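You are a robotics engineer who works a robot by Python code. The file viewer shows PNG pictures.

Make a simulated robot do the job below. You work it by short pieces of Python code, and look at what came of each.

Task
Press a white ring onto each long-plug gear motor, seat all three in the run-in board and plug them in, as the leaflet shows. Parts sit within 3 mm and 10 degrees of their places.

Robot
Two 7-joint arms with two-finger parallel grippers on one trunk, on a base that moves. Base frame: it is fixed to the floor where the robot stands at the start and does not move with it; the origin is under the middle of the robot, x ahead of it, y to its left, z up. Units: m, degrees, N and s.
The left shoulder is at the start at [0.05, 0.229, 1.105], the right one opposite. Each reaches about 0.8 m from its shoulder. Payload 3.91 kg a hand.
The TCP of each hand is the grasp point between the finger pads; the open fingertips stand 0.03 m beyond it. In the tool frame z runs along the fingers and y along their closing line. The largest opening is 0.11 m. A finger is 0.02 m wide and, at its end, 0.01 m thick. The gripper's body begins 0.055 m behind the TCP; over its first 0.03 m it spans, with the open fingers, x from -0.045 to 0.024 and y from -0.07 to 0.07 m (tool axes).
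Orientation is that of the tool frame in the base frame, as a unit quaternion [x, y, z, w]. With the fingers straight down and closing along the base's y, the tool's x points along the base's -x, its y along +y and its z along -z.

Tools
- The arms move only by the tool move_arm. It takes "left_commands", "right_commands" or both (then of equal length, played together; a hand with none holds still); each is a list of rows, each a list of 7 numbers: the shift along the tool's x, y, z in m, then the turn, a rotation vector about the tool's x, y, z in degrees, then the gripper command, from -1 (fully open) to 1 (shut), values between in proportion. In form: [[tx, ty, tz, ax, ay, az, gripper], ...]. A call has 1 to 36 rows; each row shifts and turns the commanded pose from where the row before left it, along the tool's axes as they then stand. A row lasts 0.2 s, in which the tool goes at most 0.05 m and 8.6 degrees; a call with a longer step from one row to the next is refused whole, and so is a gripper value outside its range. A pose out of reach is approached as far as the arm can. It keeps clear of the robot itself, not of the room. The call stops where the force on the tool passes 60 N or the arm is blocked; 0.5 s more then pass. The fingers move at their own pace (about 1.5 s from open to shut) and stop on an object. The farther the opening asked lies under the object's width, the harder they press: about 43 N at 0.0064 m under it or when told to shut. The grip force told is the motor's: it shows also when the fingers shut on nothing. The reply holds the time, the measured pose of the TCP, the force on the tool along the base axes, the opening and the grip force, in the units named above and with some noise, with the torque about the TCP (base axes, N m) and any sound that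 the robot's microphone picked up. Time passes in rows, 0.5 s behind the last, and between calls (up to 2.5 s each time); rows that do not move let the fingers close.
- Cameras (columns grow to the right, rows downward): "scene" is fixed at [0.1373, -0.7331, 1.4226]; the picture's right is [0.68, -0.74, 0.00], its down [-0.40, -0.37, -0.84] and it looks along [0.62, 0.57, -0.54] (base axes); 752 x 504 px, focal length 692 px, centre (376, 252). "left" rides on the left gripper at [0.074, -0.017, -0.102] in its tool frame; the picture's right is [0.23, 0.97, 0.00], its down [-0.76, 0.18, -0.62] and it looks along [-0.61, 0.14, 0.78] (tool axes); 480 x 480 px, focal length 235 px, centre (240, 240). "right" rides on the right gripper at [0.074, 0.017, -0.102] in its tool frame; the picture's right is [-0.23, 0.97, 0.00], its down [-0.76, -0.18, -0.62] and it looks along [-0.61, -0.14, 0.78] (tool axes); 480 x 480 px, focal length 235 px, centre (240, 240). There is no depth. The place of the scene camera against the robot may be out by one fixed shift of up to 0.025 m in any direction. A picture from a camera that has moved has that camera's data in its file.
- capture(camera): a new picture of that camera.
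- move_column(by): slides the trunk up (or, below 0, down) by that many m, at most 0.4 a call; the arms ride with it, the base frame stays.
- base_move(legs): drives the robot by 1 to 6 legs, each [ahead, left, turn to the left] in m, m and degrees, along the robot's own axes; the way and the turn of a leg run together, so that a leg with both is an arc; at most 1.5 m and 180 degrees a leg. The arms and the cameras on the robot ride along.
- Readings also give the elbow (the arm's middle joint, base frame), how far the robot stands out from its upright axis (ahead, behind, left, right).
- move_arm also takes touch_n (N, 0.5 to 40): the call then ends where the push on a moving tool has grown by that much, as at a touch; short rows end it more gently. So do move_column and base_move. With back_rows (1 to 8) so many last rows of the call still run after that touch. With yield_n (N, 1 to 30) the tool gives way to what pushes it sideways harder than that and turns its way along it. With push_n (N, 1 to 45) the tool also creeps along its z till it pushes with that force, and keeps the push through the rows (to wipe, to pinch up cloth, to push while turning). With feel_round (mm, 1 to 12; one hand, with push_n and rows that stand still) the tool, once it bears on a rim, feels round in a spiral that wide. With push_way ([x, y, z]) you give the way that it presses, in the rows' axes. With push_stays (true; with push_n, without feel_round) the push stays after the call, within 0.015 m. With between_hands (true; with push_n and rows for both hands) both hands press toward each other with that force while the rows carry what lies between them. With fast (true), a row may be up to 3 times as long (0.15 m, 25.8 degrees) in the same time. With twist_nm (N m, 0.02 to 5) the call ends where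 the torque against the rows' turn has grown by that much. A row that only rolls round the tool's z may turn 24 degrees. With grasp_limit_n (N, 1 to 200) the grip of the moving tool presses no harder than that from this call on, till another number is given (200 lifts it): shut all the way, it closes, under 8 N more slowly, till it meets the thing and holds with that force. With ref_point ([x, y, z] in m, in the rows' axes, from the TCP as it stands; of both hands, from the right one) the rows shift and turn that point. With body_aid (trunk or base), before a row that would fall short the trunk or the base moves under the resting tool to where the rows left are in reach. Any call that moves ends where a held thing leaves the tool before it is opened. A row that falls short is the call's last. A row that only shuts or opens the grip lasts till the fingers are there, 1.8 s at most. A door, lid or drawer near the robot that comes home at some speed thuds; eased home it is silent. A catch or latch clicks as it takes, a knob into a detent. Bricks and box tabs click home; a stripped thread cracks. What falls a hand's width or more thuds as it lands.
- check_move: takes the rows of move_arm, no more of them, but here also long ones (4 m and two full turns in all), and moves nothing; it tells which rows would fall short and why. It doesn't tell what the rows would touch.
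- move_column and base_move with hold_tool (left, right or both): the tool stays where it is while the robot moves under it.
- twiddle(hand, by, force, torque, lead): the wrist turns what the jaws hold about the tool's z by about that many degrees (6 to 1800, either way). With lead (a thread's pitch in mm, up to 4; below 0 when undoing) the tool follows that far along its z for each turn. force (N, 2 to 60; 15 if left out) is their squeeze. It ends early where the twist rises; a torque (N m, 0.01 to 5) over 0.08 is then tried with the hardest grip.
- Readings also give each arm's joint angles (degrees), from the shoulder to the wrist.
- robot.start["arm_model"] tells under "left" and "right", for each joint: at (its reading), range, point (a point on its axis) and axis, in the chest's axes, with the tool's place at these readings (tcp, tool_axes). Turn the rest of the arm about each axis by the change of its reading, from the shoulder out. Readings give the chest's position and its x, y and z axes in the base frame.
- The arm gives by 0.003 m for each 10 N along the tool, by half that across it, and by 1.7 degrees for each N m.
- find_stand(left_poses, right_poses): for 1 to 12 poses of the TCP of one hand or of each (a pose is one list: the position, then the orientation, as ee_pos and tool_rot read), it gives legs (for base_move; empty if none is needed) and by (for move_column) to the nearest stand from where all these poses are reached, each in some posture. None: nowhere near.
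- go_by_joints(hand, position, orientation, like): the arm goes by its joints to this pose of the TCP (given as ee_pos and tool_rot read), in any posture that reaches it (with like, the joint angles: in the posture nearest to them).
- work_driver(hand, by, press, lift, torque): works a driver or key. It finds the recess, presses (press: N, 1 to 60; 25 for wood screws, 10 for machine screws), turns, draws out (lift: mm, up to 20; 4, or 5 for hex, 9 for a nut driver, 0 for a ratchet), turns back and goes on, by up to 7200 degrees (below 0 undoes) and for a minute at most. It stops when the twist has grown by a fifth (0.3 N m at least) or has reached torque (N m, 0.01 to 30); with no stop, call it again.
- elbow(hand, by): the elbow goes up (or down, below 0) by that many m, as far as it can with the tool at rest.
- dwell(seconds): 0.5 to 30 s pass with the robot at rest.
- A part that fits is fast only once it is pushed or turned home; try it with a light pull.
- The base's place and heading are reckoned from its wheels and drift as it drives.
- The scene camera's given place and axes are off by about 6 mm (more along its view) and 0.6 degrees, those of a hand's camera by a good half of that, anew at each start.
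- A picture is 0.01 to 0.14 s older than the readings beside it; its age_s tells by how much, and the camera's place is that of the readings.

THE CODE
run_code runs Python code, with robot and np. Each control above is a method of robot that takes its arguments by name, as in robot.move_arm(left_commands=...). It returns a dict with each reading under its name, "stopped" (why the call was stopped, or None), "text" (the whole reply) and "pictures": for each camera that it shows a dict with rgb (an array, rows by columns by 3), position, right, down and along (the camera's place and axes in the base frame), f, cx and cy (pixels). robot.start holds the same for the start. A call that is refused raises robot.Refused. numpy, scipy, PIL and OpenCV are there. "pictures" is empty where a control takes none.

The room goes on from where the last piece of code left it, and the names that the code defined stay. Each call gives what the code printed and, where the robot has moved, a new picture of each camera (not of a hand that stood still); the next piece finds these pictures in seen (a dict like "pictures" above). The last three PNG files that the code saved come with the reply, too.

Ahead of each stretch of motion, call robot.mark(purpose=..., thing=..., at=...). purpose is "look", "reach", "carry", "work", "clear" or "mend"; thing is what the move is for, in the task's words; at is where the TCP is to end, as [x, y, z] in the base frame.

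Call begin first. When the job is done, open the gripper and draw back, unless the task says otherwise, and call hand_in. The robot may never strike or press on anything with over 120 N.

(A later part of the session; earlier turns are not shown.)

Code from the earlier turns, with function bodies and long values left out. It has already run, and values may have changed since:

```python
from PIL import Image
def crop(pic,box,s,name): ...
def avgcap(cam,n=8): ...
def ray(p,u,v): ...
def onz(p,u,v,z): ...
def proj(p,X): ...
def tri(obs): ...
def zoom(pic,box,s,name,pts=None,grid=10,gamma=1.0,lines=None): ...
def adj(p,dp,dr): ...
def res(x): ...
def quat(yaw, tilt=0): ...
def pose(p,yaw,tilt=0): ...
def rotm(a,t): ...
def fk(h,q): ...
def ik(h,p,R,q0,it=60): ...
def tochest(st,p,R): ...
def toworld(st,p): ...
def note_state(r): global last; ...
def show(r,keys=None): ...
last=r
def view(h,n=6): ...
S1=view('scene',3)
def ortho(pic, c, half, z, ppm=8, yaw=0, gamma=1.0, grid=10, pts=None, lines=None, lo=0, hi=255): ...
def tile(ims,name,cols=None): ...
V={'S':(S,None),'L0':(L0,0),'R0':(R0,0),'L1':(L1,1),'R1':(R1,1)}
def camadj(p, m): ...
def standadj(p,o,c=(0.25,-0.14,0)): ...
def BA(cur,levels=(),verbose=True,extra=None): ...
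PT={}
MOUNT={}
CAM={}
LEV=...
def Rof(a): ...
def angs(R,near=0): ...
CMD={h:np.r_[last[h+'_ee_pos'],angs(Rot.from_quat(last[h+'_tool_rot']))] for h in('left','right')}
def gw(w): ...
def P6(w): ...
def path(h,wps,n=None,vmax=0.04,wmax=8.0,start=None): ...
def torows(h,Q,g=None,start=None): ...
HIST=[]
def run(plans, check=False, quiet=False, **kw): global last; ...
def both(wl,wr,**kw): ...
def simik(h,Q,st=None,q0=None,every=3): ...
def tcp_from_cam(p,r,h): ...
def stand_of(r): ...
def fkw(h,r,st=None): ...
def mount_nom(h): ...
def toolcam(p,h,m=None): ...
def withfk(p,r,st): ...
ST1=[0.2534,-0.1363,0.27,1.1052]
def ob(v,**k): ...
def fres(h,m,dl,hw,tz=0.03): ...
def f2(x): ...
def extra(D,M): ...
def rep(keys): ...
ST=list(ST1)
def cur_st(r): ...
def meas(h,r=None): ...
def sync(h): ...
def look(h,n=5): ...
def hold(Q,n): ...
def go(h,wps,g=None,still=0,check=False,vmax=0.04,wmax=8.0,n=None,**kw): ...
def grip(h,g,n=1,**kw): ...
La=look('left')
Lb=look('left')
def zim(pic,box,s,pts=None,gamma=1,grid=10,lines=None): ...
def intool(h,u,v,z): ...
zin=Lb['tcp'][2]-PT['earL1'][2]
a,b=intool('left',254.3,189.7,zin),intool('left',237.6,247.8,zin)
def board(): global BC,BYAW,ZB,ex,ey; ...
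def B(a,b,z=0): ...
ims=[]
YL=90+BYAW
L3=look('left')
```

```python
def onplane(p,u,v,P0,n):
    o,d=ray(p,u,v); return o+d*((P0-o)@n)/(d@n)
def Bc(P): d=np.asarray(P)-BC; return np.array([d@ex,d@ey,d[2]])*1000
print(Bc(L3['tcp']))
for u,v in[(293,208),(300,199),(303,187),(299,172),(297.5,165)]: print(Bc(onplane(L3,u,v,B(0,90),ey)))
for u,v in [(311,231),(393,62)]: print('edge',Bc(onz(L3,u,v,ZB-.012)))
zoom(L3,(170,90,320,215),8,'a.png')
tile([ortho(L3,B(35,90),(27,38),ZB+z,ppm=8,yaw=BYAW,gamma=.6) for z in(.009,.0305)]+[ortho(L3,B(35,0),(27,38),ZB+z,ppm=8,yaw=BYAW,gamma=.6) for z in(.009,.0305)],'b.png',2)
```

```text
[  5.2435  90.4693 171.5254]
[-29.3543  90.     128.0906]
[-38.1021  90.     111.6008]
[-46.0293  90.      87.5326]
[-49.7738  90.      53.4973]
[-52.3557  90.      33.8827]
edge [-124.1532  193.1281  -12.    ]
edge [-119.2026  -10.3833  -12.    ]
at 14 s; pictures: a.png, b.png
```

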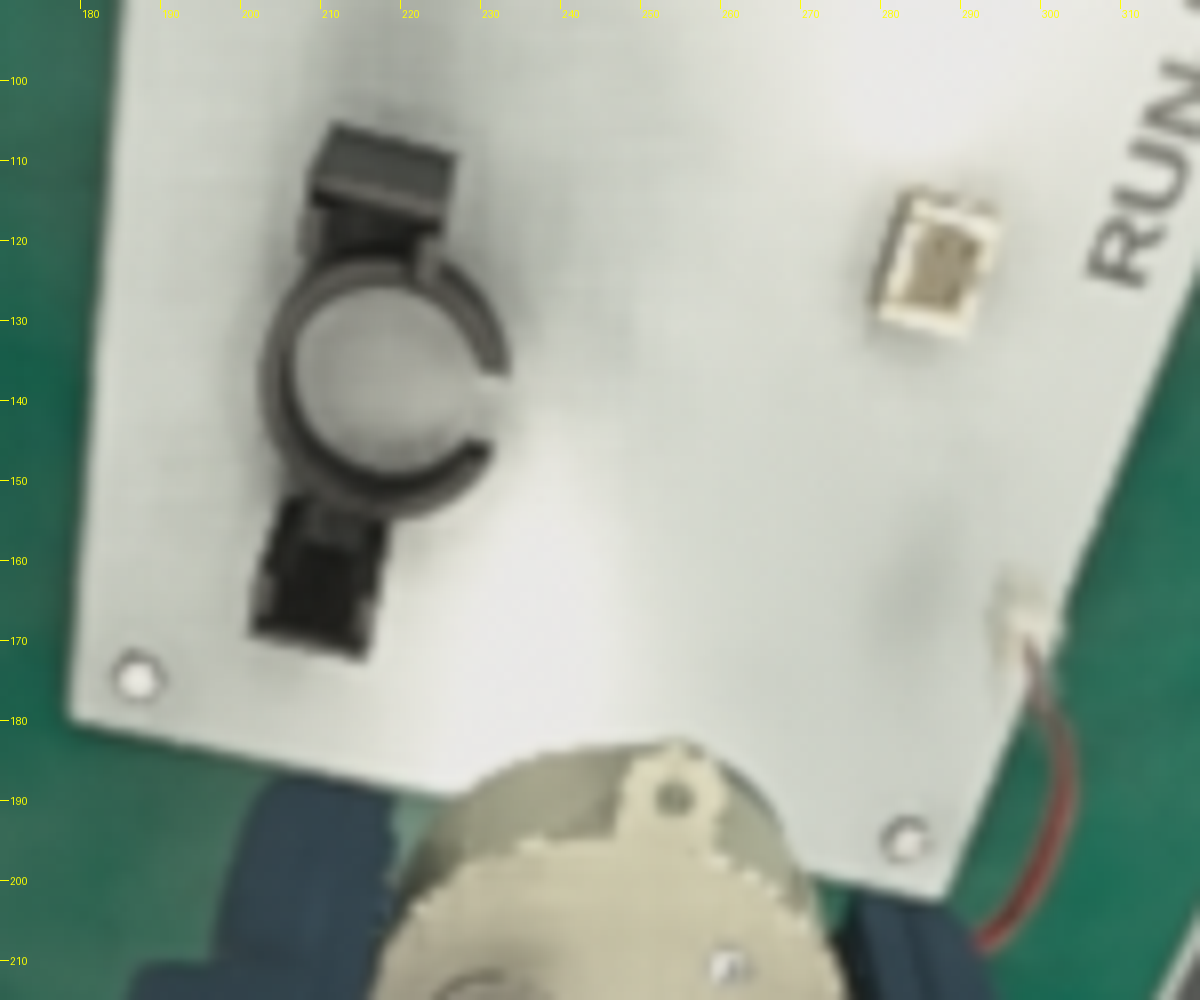

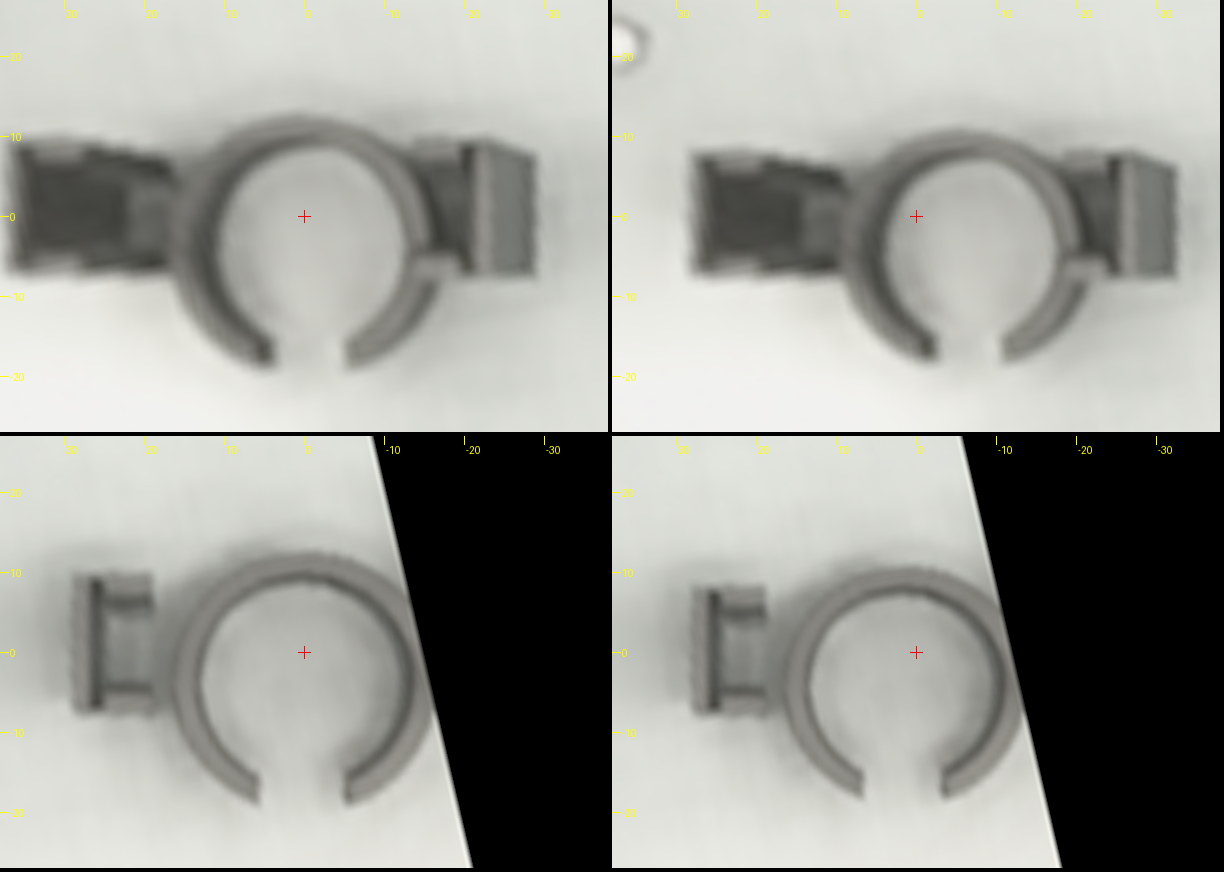

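```python
sync('left')
def Bw(a,b,z,yaw,tilt=0,roll=0): return [*B(a,b,z),yaw,tilt,roll]
go('left',[Bw(-38,90.6,148,YL),Bw(-42,90.6,123,YL),Bw(-15,90.6,104,YL),Bw(16,90.6,84,YL),Bw(35.2,90.6,64,YL)],vmax=0.022)
L4=look('left'); print(Bc(L4['tcp']))
zoom(L4,(170,110,440,290),4.5,'a.png',grid=20,gamma=.8)
```

```text
left rows 11 meas-cmd [ 0.27 -0.2   0.17 -0.22 -0.17  0.14]
t 16.7 stopped None
left [ 0.7289 -0.0578  0.8744] ypr [87.25 -0.08 -0.08] F [0.0, 1.0, -0.6] M [0.0, 0.0, 0.02] w 0.0335 gf 29.0 q [95.9, 23.8, -105.1, 91.4, -85.0, 77.3, -26.7] elb [0.5911, 0.2025, 1.1271]
  | left joints allow a turn about the tool's z of: [140.0, -200.0]
[35.4759 90.4132 64.1686]
at 17 s; pictures: scene, left, a.png
```

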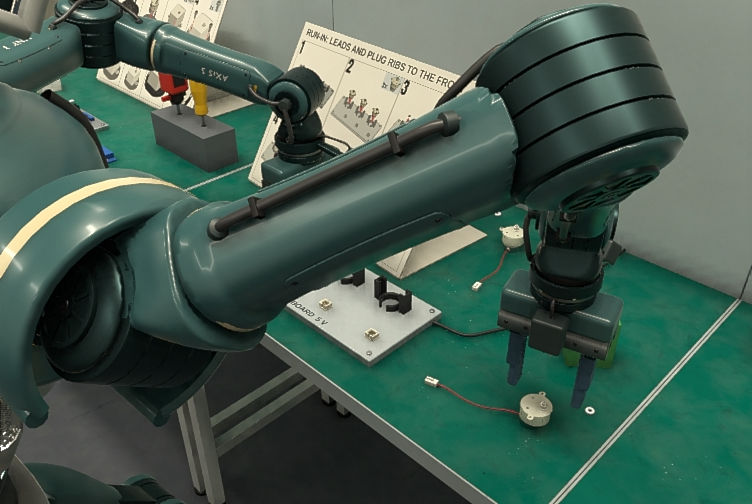

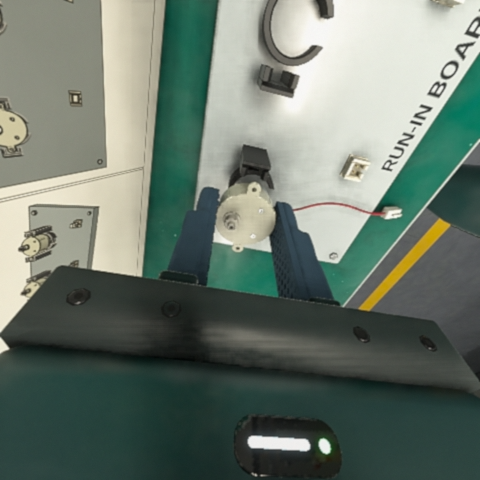

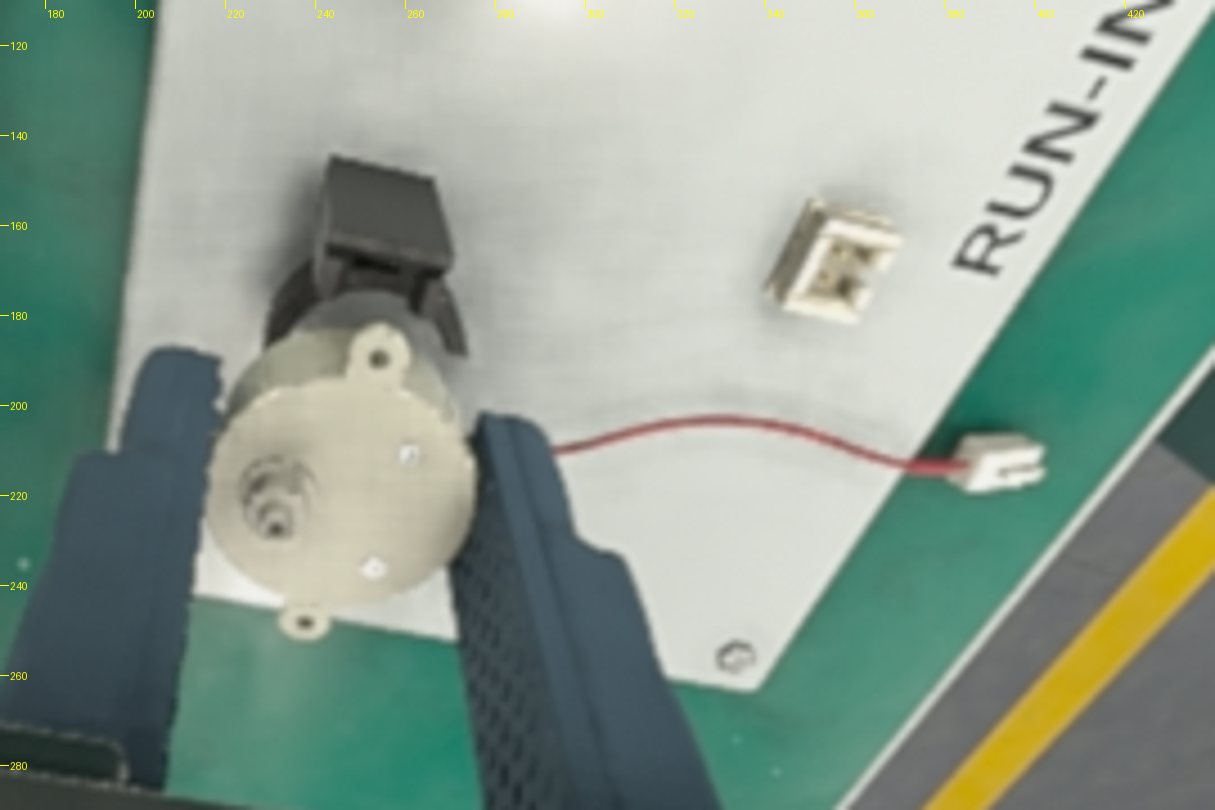

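```python
for u,v,z in[(243.3,144.3,0),(266.3,149.5,0),(240,163,30.5),(270.5,169,30.5),(333.2,255.8,1.5),(338.3,263.5,0)]: print(Bc(onz(L4,u,v,ZB+z/1000)))
tile([ortho(L4,B(35,90),(27,38),ZB+z,ppm=8,yaw=BYAW,gamma=.6) for z in(.0,.0305)]+[ortho(L4,B(35,0),(27,38),ZB+z,ppm=8,yaw=BYAW,gamma=.6) for z in(.009,.0305)],'b.png',2)
```

```text
[42.8398 62.526   0.    ]
[27.0292 62.3827  0.    ]
[44.5576 64.1824 30.5   ]
[26.7619 63.7006 30.5   ]
[-59.8211 139.7317   1.5   ]
[-70.1513 148.8867   0.    ]
at 17 s; pictures: b.png
```

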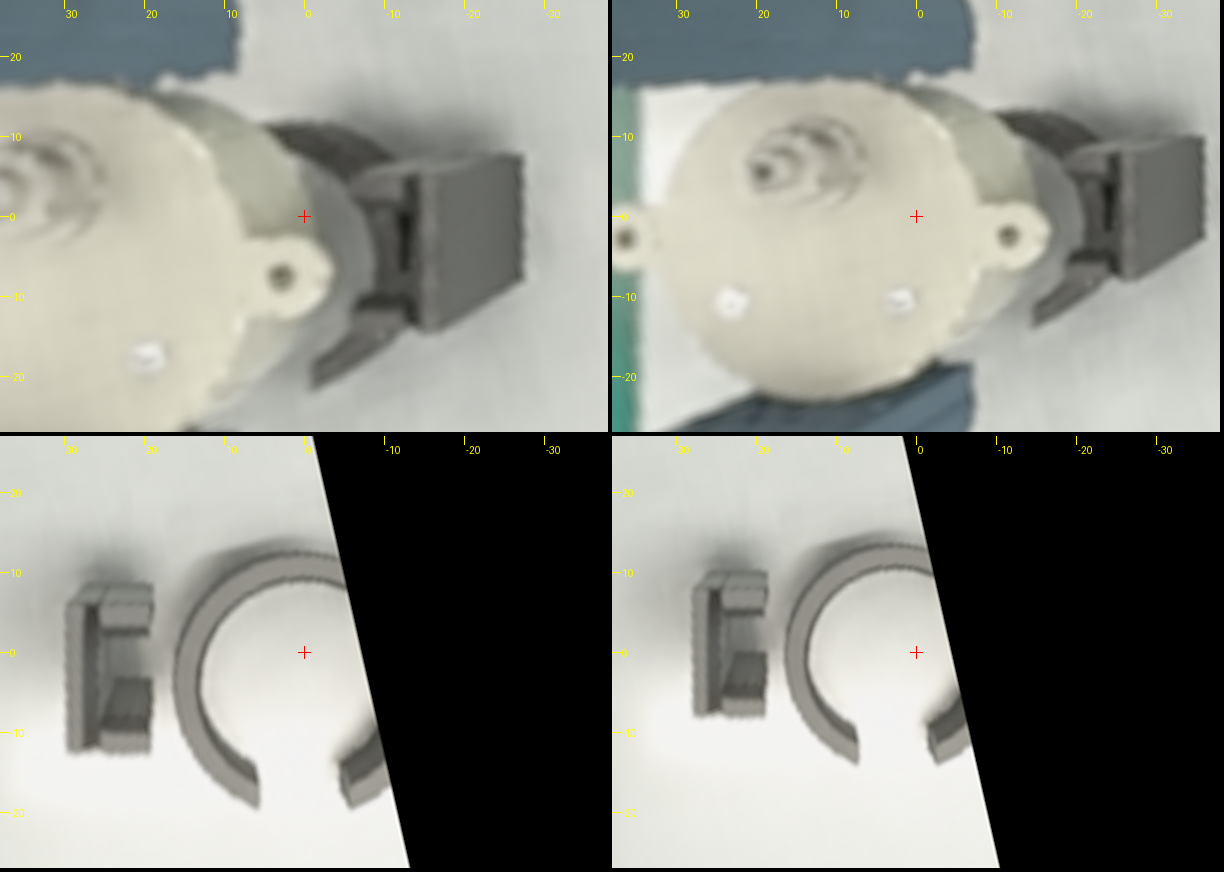

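```python
sync('left')
robot.mark(purpose='work',thing='left long-plug gear motor',at=list(B(35,90.5,44)))
go('left',[Bw(35.0,90.5,57,YL),Bw(35.0,90.5,39,YL)],vmax=0.003,touch_n=10)
L5=look('left'); print(Bc(L5['tcp']),Bc(last['left_ee_pos']))
zoom(L5,(170,130,440,290),4.5,'a.png',grid=20,gamma=.8)
```

```text
left rows 11 meas-cmd [ 0.34 -1.19  6.84 -0.28 -0.05  0.25]
t 19.5 stopped stopped in row 11 (left hand): the force on the tool changed by as much as was asked; the commanded pose now lies on the row's line, as far along as the tool got
left [ 0.7291 -0.0586  0.8565] ypr [87.25 -0.17 -0.16] F [-0.7, 0.4, 0.2] M [-0.06, 0.0, 0.03] w 0.0335 gf 28.3 q [94.0, 23.4, -105.9, 90.9, -86.7, 75.6, -26.5] elb [0.5937, 0.1988, 1.1187]
  | left joints allow a turn about the tool's z of: [140.0, -200.0]
  | stopped in row 11 (left hand): the force on the tool changed by as much as was asked; the commanded pose now lies on the row's line, as far along as the tool got
[35.3913 89.3223 45.8419] [34.7292 89.0679 45.3927]
at 19 s; pictures: scene, left, a.png
```

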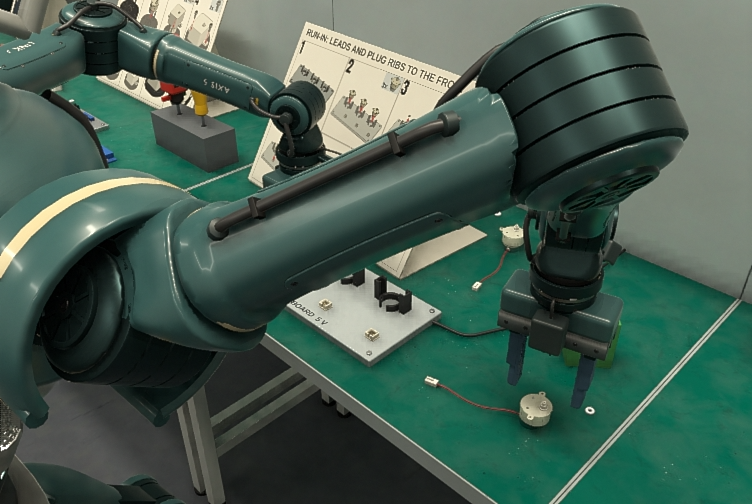

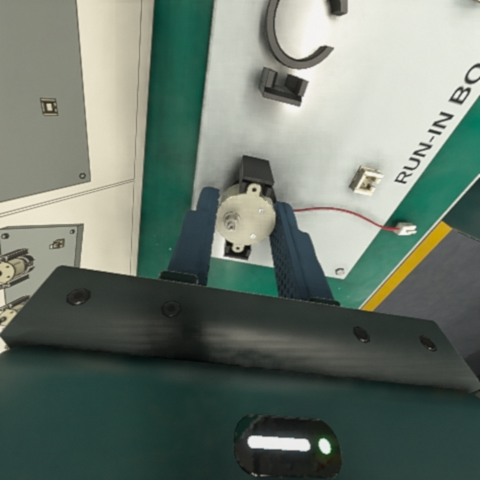

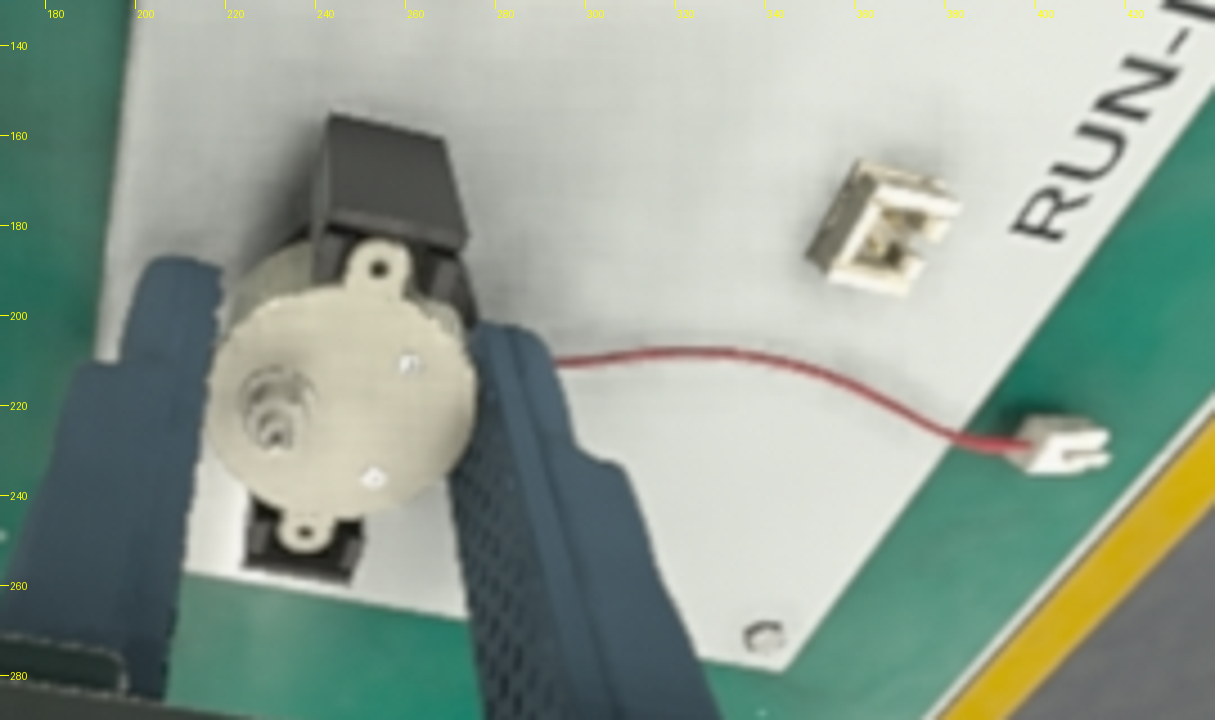

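```python
r=grip('left',None,n=5,push_n=20)
L6=look('left'); print(Bc(L6['tcp']),Bc(last['left_ee_pos']))
tile([zim(L5,(200,145,300,270),6),zim(L6,(200,145,300,270),6)],'a.png')
```

```text
left rows 5 meas-cmd [ 0.8   0.61 -2.83  0.15  0.1   0.09]
t 20.6 stopped None
left [ 0.7288 -0.0585  0.8562] ypr [87.32  0.07 -0.41] F [-0.9, 2.1, 19.9] M [0.05, 0.11, -0.04] w 0.0335 gf 28.5 q [93.8, 23.5, -105.9, 90.8, -86.9, 75.4, -26.5] elb [0.5947, 0.1991, 1.119]
  | left joints allow a turn about the tool's z of: [140.0, -200.0]
[36.1629 89.9711 43.013 ] [34.425  89.1544 45.0927]
at 21 s; pictures: scene, a.png
```

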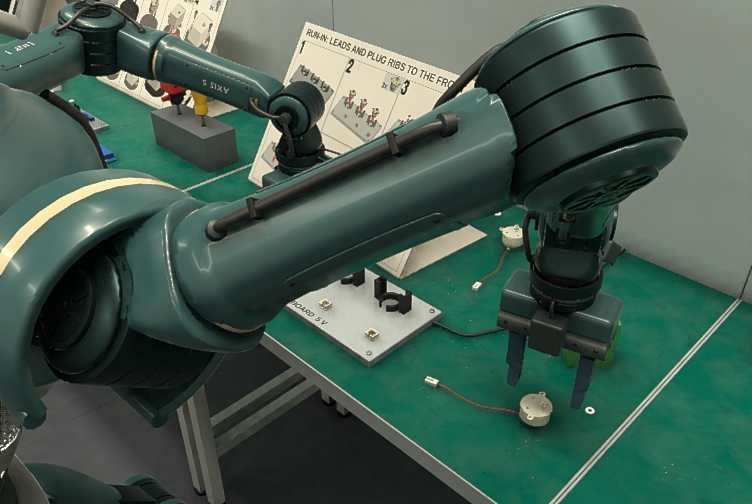

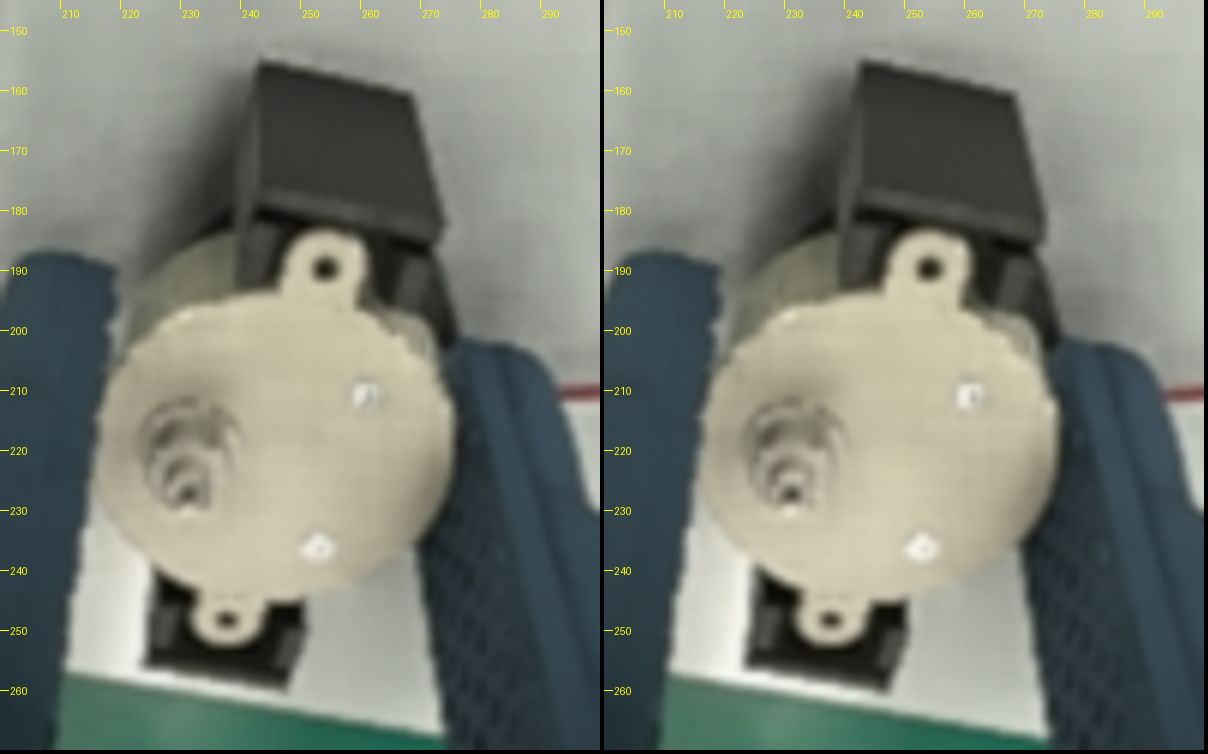

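```python
def rel(h,dz=0,dx=0,dy=0,n=2,still=2,g=None,**kw):
    a=CMD[h].copy(); Q=np.array([a+np.r_[dx,dy,dz,0,0,0]*(i+1)/n for i in range(n)])
    return run({h:(hold(Q,still) if still else Q,g)},**kw)
r=rel('left',0.002)
L7=look('left'); print(Bc(L7['tcp']),Bc(last['left_ee_pos']))
tile([zim(L6,(200,145,300,270),6),zim(L7,(200,145,300,270),6)],'a.png')
```

```text
left rows 4 meas-cmd [ 0.39  0.47 -5.13  0.14  0.11 -0.01]
t 21.5 stopped None
left [ 0.7289 -0.0586  0.8562] ypr [87.32  0.07 -0.41] F [-0.9, 1.6, 17.2] M [0.03, 0.12, 0.0] w 0.0335 gf 28.1 q [93.7, 23.5, -105.8, 90.8, -86.9, 75.5, -26.5] elb [0.5947, 0.1991, 1.119]
  | left joints allow a turn about the tool's z of: [140.0, -200.0]
[35.7598 89.8114 42.7077] [34.5294 89.059  45.0927]
at 22 s; pictures: scene, a.png
```

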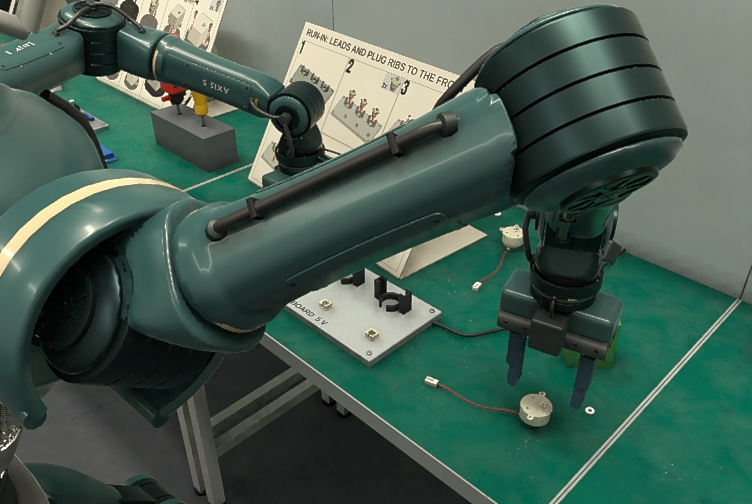

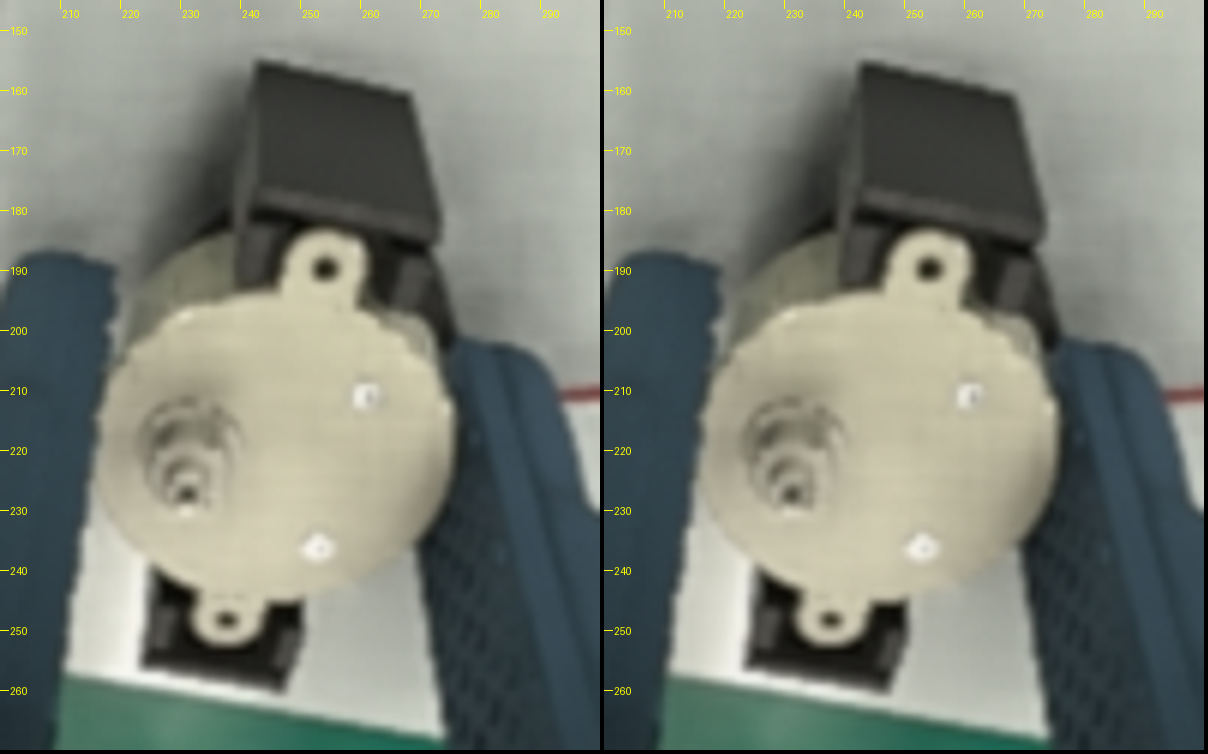

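```python
r=rel('left',0.0075,n=3,still=3)
L7=look('left'); print(Bc(L7['tcp']),Bc(last['left_ee_pos']))
tile([zim(L6,(200,145,300,270),6),zim(L7,(200,145,300,270),6)],'a.png')
```

```text
left rows 6 meas-cmd [ -0.29   0.7  -11.83   0.07  -0.03  -0.11]
t 22.8 stopped None
left [ 0.729  -0.0587  0.8564] ypr [87.25 -0.17 -0.16] F [0.2, -0.4, 3.5] M [-0.04, 0.01, -0.01] w 0.0335 gf 28.4 q [93.8, 23.5, -105.8, 90.9, -86.8, 75.7, -26.5] elb [0.5947, 0.1991, 1.119]
  | left joints allow a turn about the tool's z of: [140.0, -200.0]
[35.0743 90.009  43.5126] [34.6337 88.9635 45.2927]
at 23 s; pictures: scene, a.png
```

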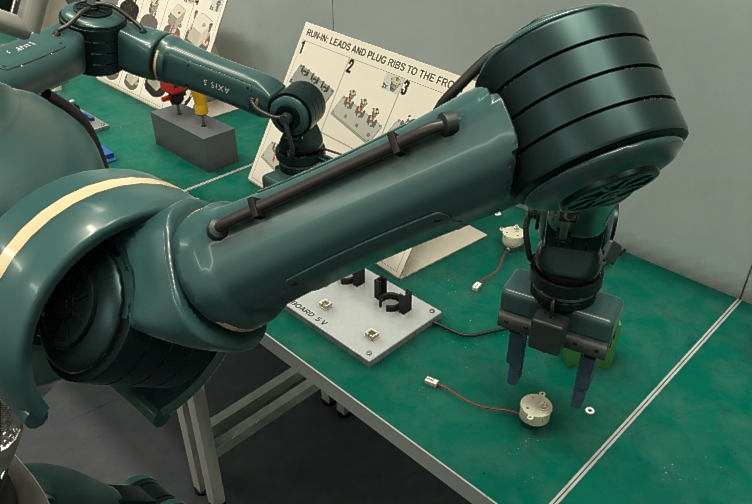

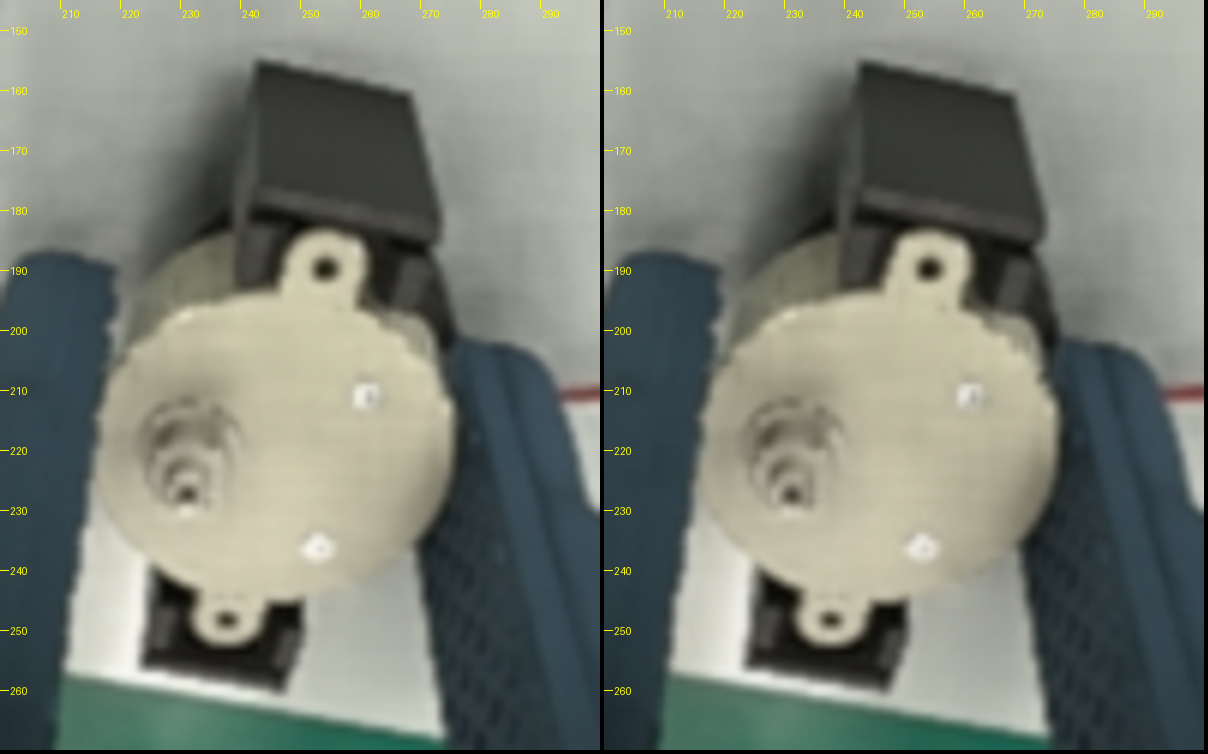

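```python
for q in HIST[-6:]: print(q['chest position'],q['chest axes'],q['left_force'])
r=rel('left',0.004,n=2,still=3)
L7=look('left'); print(Bc(L7['tcp']),Bc(last['left_ee_pos']),last['chest position'])
tile([zim(L6,(200,145,300,270),6),zim(L7,(200,145,300,270),6)],'a.png')
```

```text
[0.2523, -0.137, 1.1046] [[1.0, 0.0047, 0.0], [-0.0047, 1.0, 0.0], [0.0, 0.0, 1.0]] [0.6, 0.8, 0.2]
[0.2523, -0.137, 1.1047] [[1.0, 0.0047, 0.0], [-0.0047, 1.0, 0.0], [0.0, 0.0, 1.0]] [0.0, 1.0, -0.6]
[0.2523, -0.137, 1.1046] [[1.0, 0.0047, 0.0001], [-0.0047, 1.0, 0.0], [-0.0001, 0.0, 1.0]] [-0.7, 0.4, 0.2]
[0.2521, -0.1363, 1.1038] [[1.0, 0.0047, 0.0016], [-0.0047, 1.0, 0.0001], [-0.0016, -0.0001, 1.0]] [-0.9, 2.1, 19.9]
[0.2523, -0.1363, 1.1037] [[1.0, 0.0047, 0.0014], [-0.0047, 1.0, 0.0001], [-0.0014, -0.0001, 1.0]] [-0.9, 1.6, 17.2]
[0.2521, -0.1369, 1.1038] [[1.0, 0.0047, 0.0002], [-0.0047, 1.0, 0.0], [-0.0002, 0.0, 1.0]] [0.2, -0.4, 3.5]
left rows 5 meas-cmd [ -0.48   0.73 -11.19   0.13  -0.08  -0.11]
t 23.9 stopped None
left [ 0.7279 -0.0592  0.8597] ypr [87.25 -0.08 -0.08] F [-0.1, -0.4, -0.7] M [-0.02, 0.01, -0.02] w 0.0335 gf 28.3 q [94.2, 23.6, -105.5, 91.1, -86.5, 76.2, -26.4] elb [0.5903, 0.2011, 1.1191]
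  | left joints allow a turn about the tool's z of: [140.0, -200.0]
[34.8824 90.0313 48.1494] [33.5571 88.4151 48.5927] [0.2522, -0.1369, 1.1039]
at 24 s; pictures: scene, left, a.png
```

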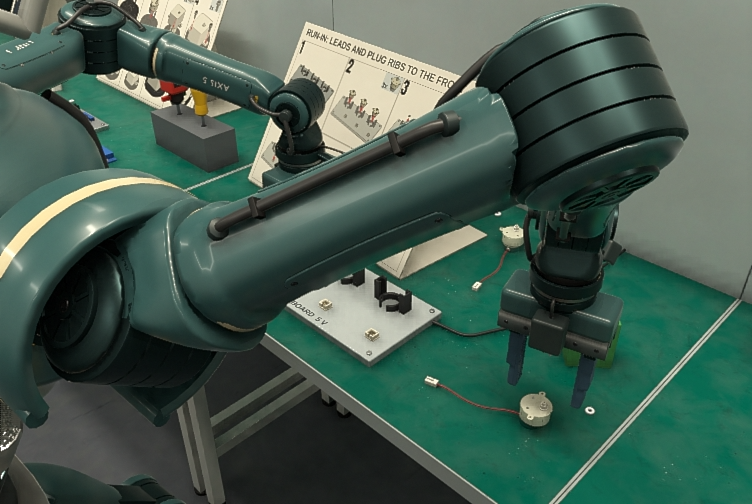

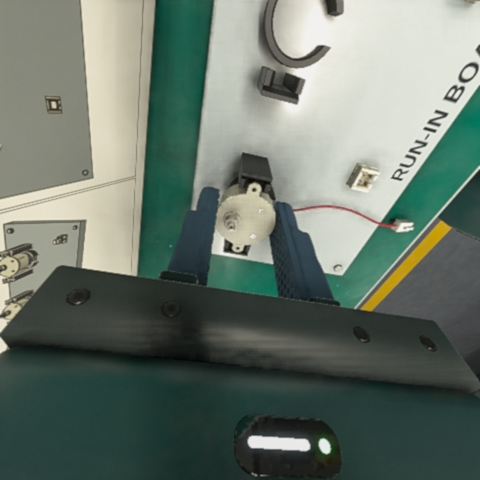

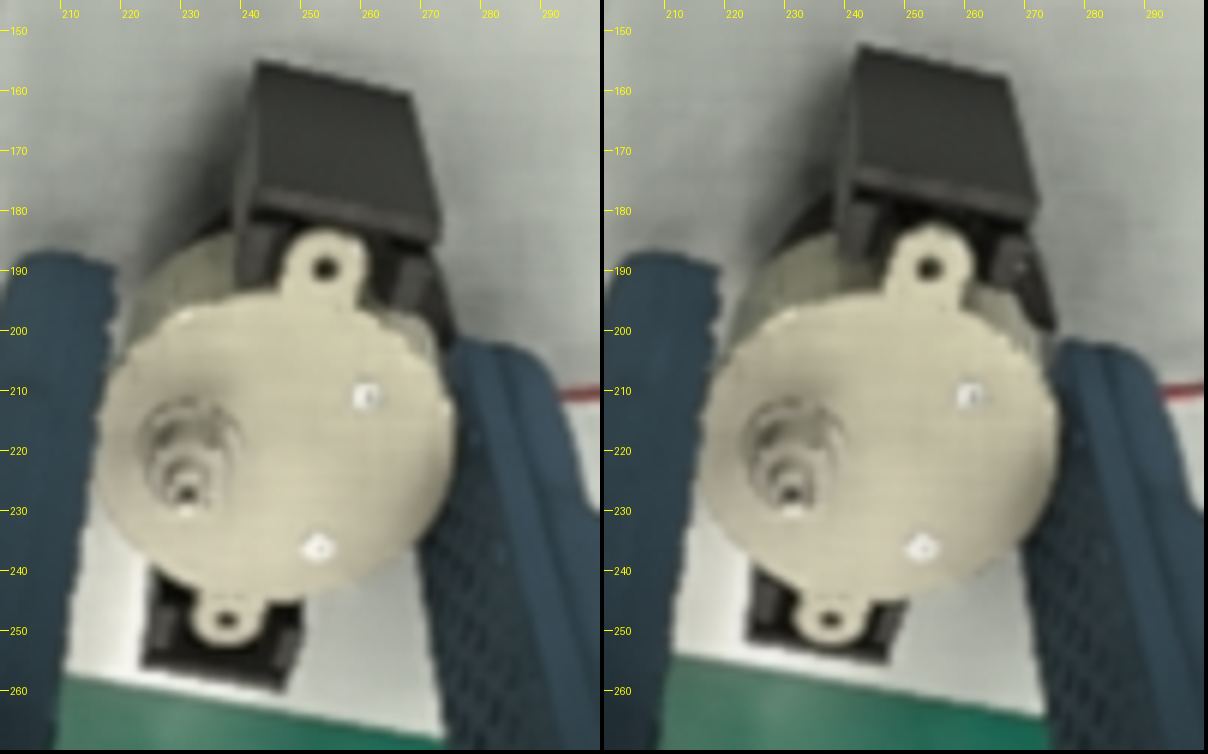

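```python
sync('left')
robot.mark(purpose='work',thing='left long-plug gear motor',at=list(B(35,90,45)))
r=rel('left',-0.014,n=6,still=0,touch_n=15)
L8=look('left',3); print(Bc(L8['tcp']),Bc(last['left_ee_pos']))
tile([zim(L6,(200,145,300,270),6),zim(L8,(200,145,300,270),6)],'a.png')
# plan the left hand's way out and the right hand's grasp
sync('right'); print(CMD)
```

```text
left rows 6 meas-cmd [-0.02 -0.61  9.56 -0.12  0.07  0.09]
t 25.7 stopped stopped in row 6 (left hand): the force on the tool changed by as much as was asked; the commanded pose now lies on the row's line, as far along as the tool got
left [ 0.7294 -0.0579  0.856 ] ypr [87.25 -0.09 -0.24] F [1.1, 0.5, 2.6] M [-0.04, -0.04, -0.02] w 0.0335 gf 28.2 q [93.7, 23.5, -105.6, 91.0, -87.0, 75.8, -26.4] elb [0.5949, 0.1996, 1.1156]
  | left joints allow a turn about the tool's z of: [140.0, -200.0]
  | stopped in row 6 (left hand): the force on the tool changed by as much as was asked; the commanded pose now lies on the row's line, as far along as the tool got
[34.8903 89.426  43.7143] [34.9977 89.7806 44.8927]
{'left': array([ 0.7293, -0.0582,  0.8548, 87.1808, -0.0634,  0.2283]), 'right': array([   0.6739,   -0.4992,    0.8834, -167.4845,    0.0762,   -0.1247])}
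at 26 s; pictures: scene, left, a.png
```

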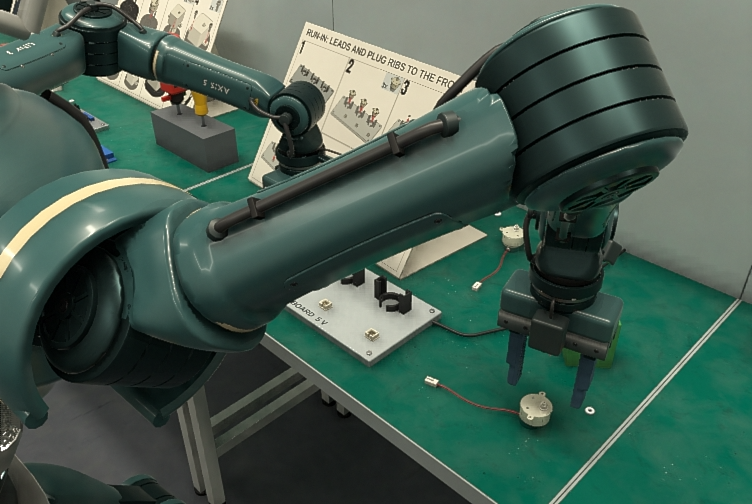

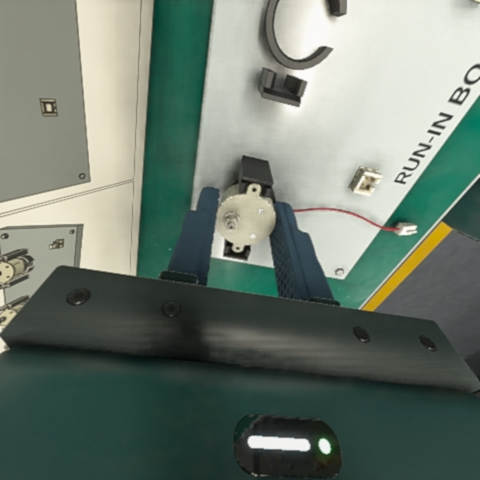

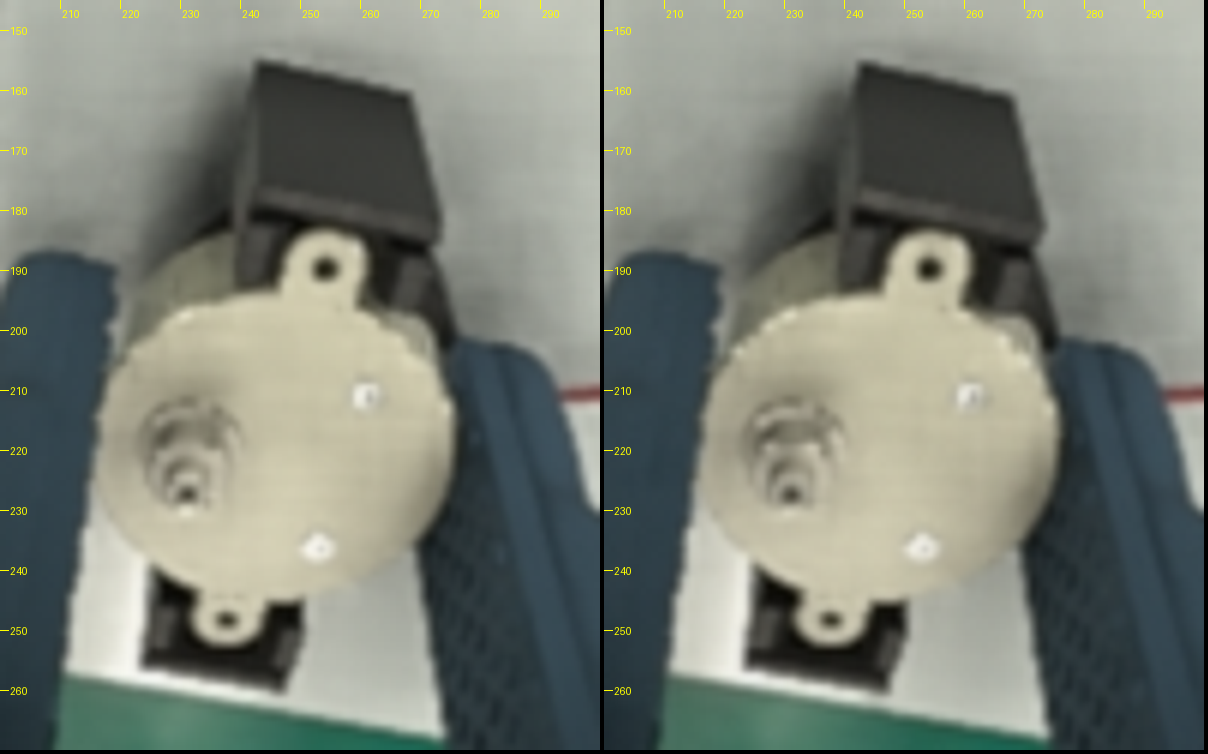

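```python
tile([zim(L3,(320,0,480,260),3.5,gamma=.55,grid=20),zim(CAM['R2'],(0,240,160,380),3.5,gamma=.55,grid=20),zim(CAM['L2'],(320,220,480,380),3.5,gamma=.55,grid=20)],'a.png')
ims=[ortho(p,[0.35,-0.136],(350,450),0.12,ppm=.7,gamma=.55,grid=100) for p in (L3,CAM['R2'],CAM['L2'],CAM['S']|{'rgb':S1['rgb']})]
tile(ims,'b.png',2)
rep(['ringB1','ringB2','ringF','earB1','earB2','g1','g2','g3','g4','plugBR'])
Sc=CAM['S']
for k,(u,v) in {'leafR':(400,280),'leafL':(248.5,181),'plateBR':(487,234.5),'wall':(625,250),'wall2':(741,298),'wall3':(450,180),'strut':(445,218)}.items(): print(k,onz(Sc,u,v,0.799))
o,d=ray(Sc,483,84); a=onz(Sc,400,280,.799); b=onz(Sc,248.5,181,.799); n=(b-a)/np.linalg.norm(b-a); LTR=o+d*((a-o)@n)/(d@n); LBR=a; LN=n; print(LTR)
```

```text
ringB1 [ 1.0415 -0.1964  0.8017] {'S': [0.0, -0.1], 'R1': [0.0, -0.1]}
ringB2 [ 1.038  -0.3593  0.8017] {'S': [-0.1, 0.1], 'R1': [0.1, -0.1], 'L1': [-0.2, 0.4]}
ringF [ 0.7316 -0.5316  0.8017] {'S': [-0.1, 0.0], 'R0': [-0.2, -0.1], 'R1': [-0.0, 0.1], 'R2': [0.0, -0.0]}
earB1 [ 0.9728 -0.2931  0.8281] {'S': [-0.1, 0.0], 'R1': [-0.1, 0.2]}
earB2 [ 0.9654 -0.2516  0.8282] {'S': [-0.0, 0.1], 'R1': [0.0, 0.2]}
g1 [ 0.7808 -0.4718  0.8687] {'S': [0.2, -0.1], 'R1': [0.1, -0.3]}
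g2 [ 0.813  -0.4487  0.8687] {'S': [-0.1, -0.1], 'R1': [-0.2, -0.0]}
g3 [ 0.8469 -0.4926  0.8687] {'S': [0.0, -0.1], 'R1': [-0.0, -0.1]}
g4 [ 0.8154 -0.5158  0.8688] {'S': [0.1, 0.2], 'R1': [0.3, -0.0]}
plugBR [ 0.8424 -0.294   0.8042] {'S': [0.2, -0.3], 'L0': [0.1, -0.1], 'R1': [-0.2, -0.1], 'L1': [0.1, -0.1]}
leafR [ 0.7841 -0.1974  0.799 ]
leafL [0.8356 0.2182 0.799 ]
plateBR [ 0.976  -0.2197  0.799 ]
wall [ 1.083  -0.4073  0.799 ]
wall2 [ 1.0756 -0.5858  0.799 ]
wall3 [ 1.0898 -0.058   0.799 ]
strut [ 0.9724 -0.1364  0.799 ]
[ 0.9325 -0.2158  1.0628]
at 26 s; pictures: a.png, b.png
```

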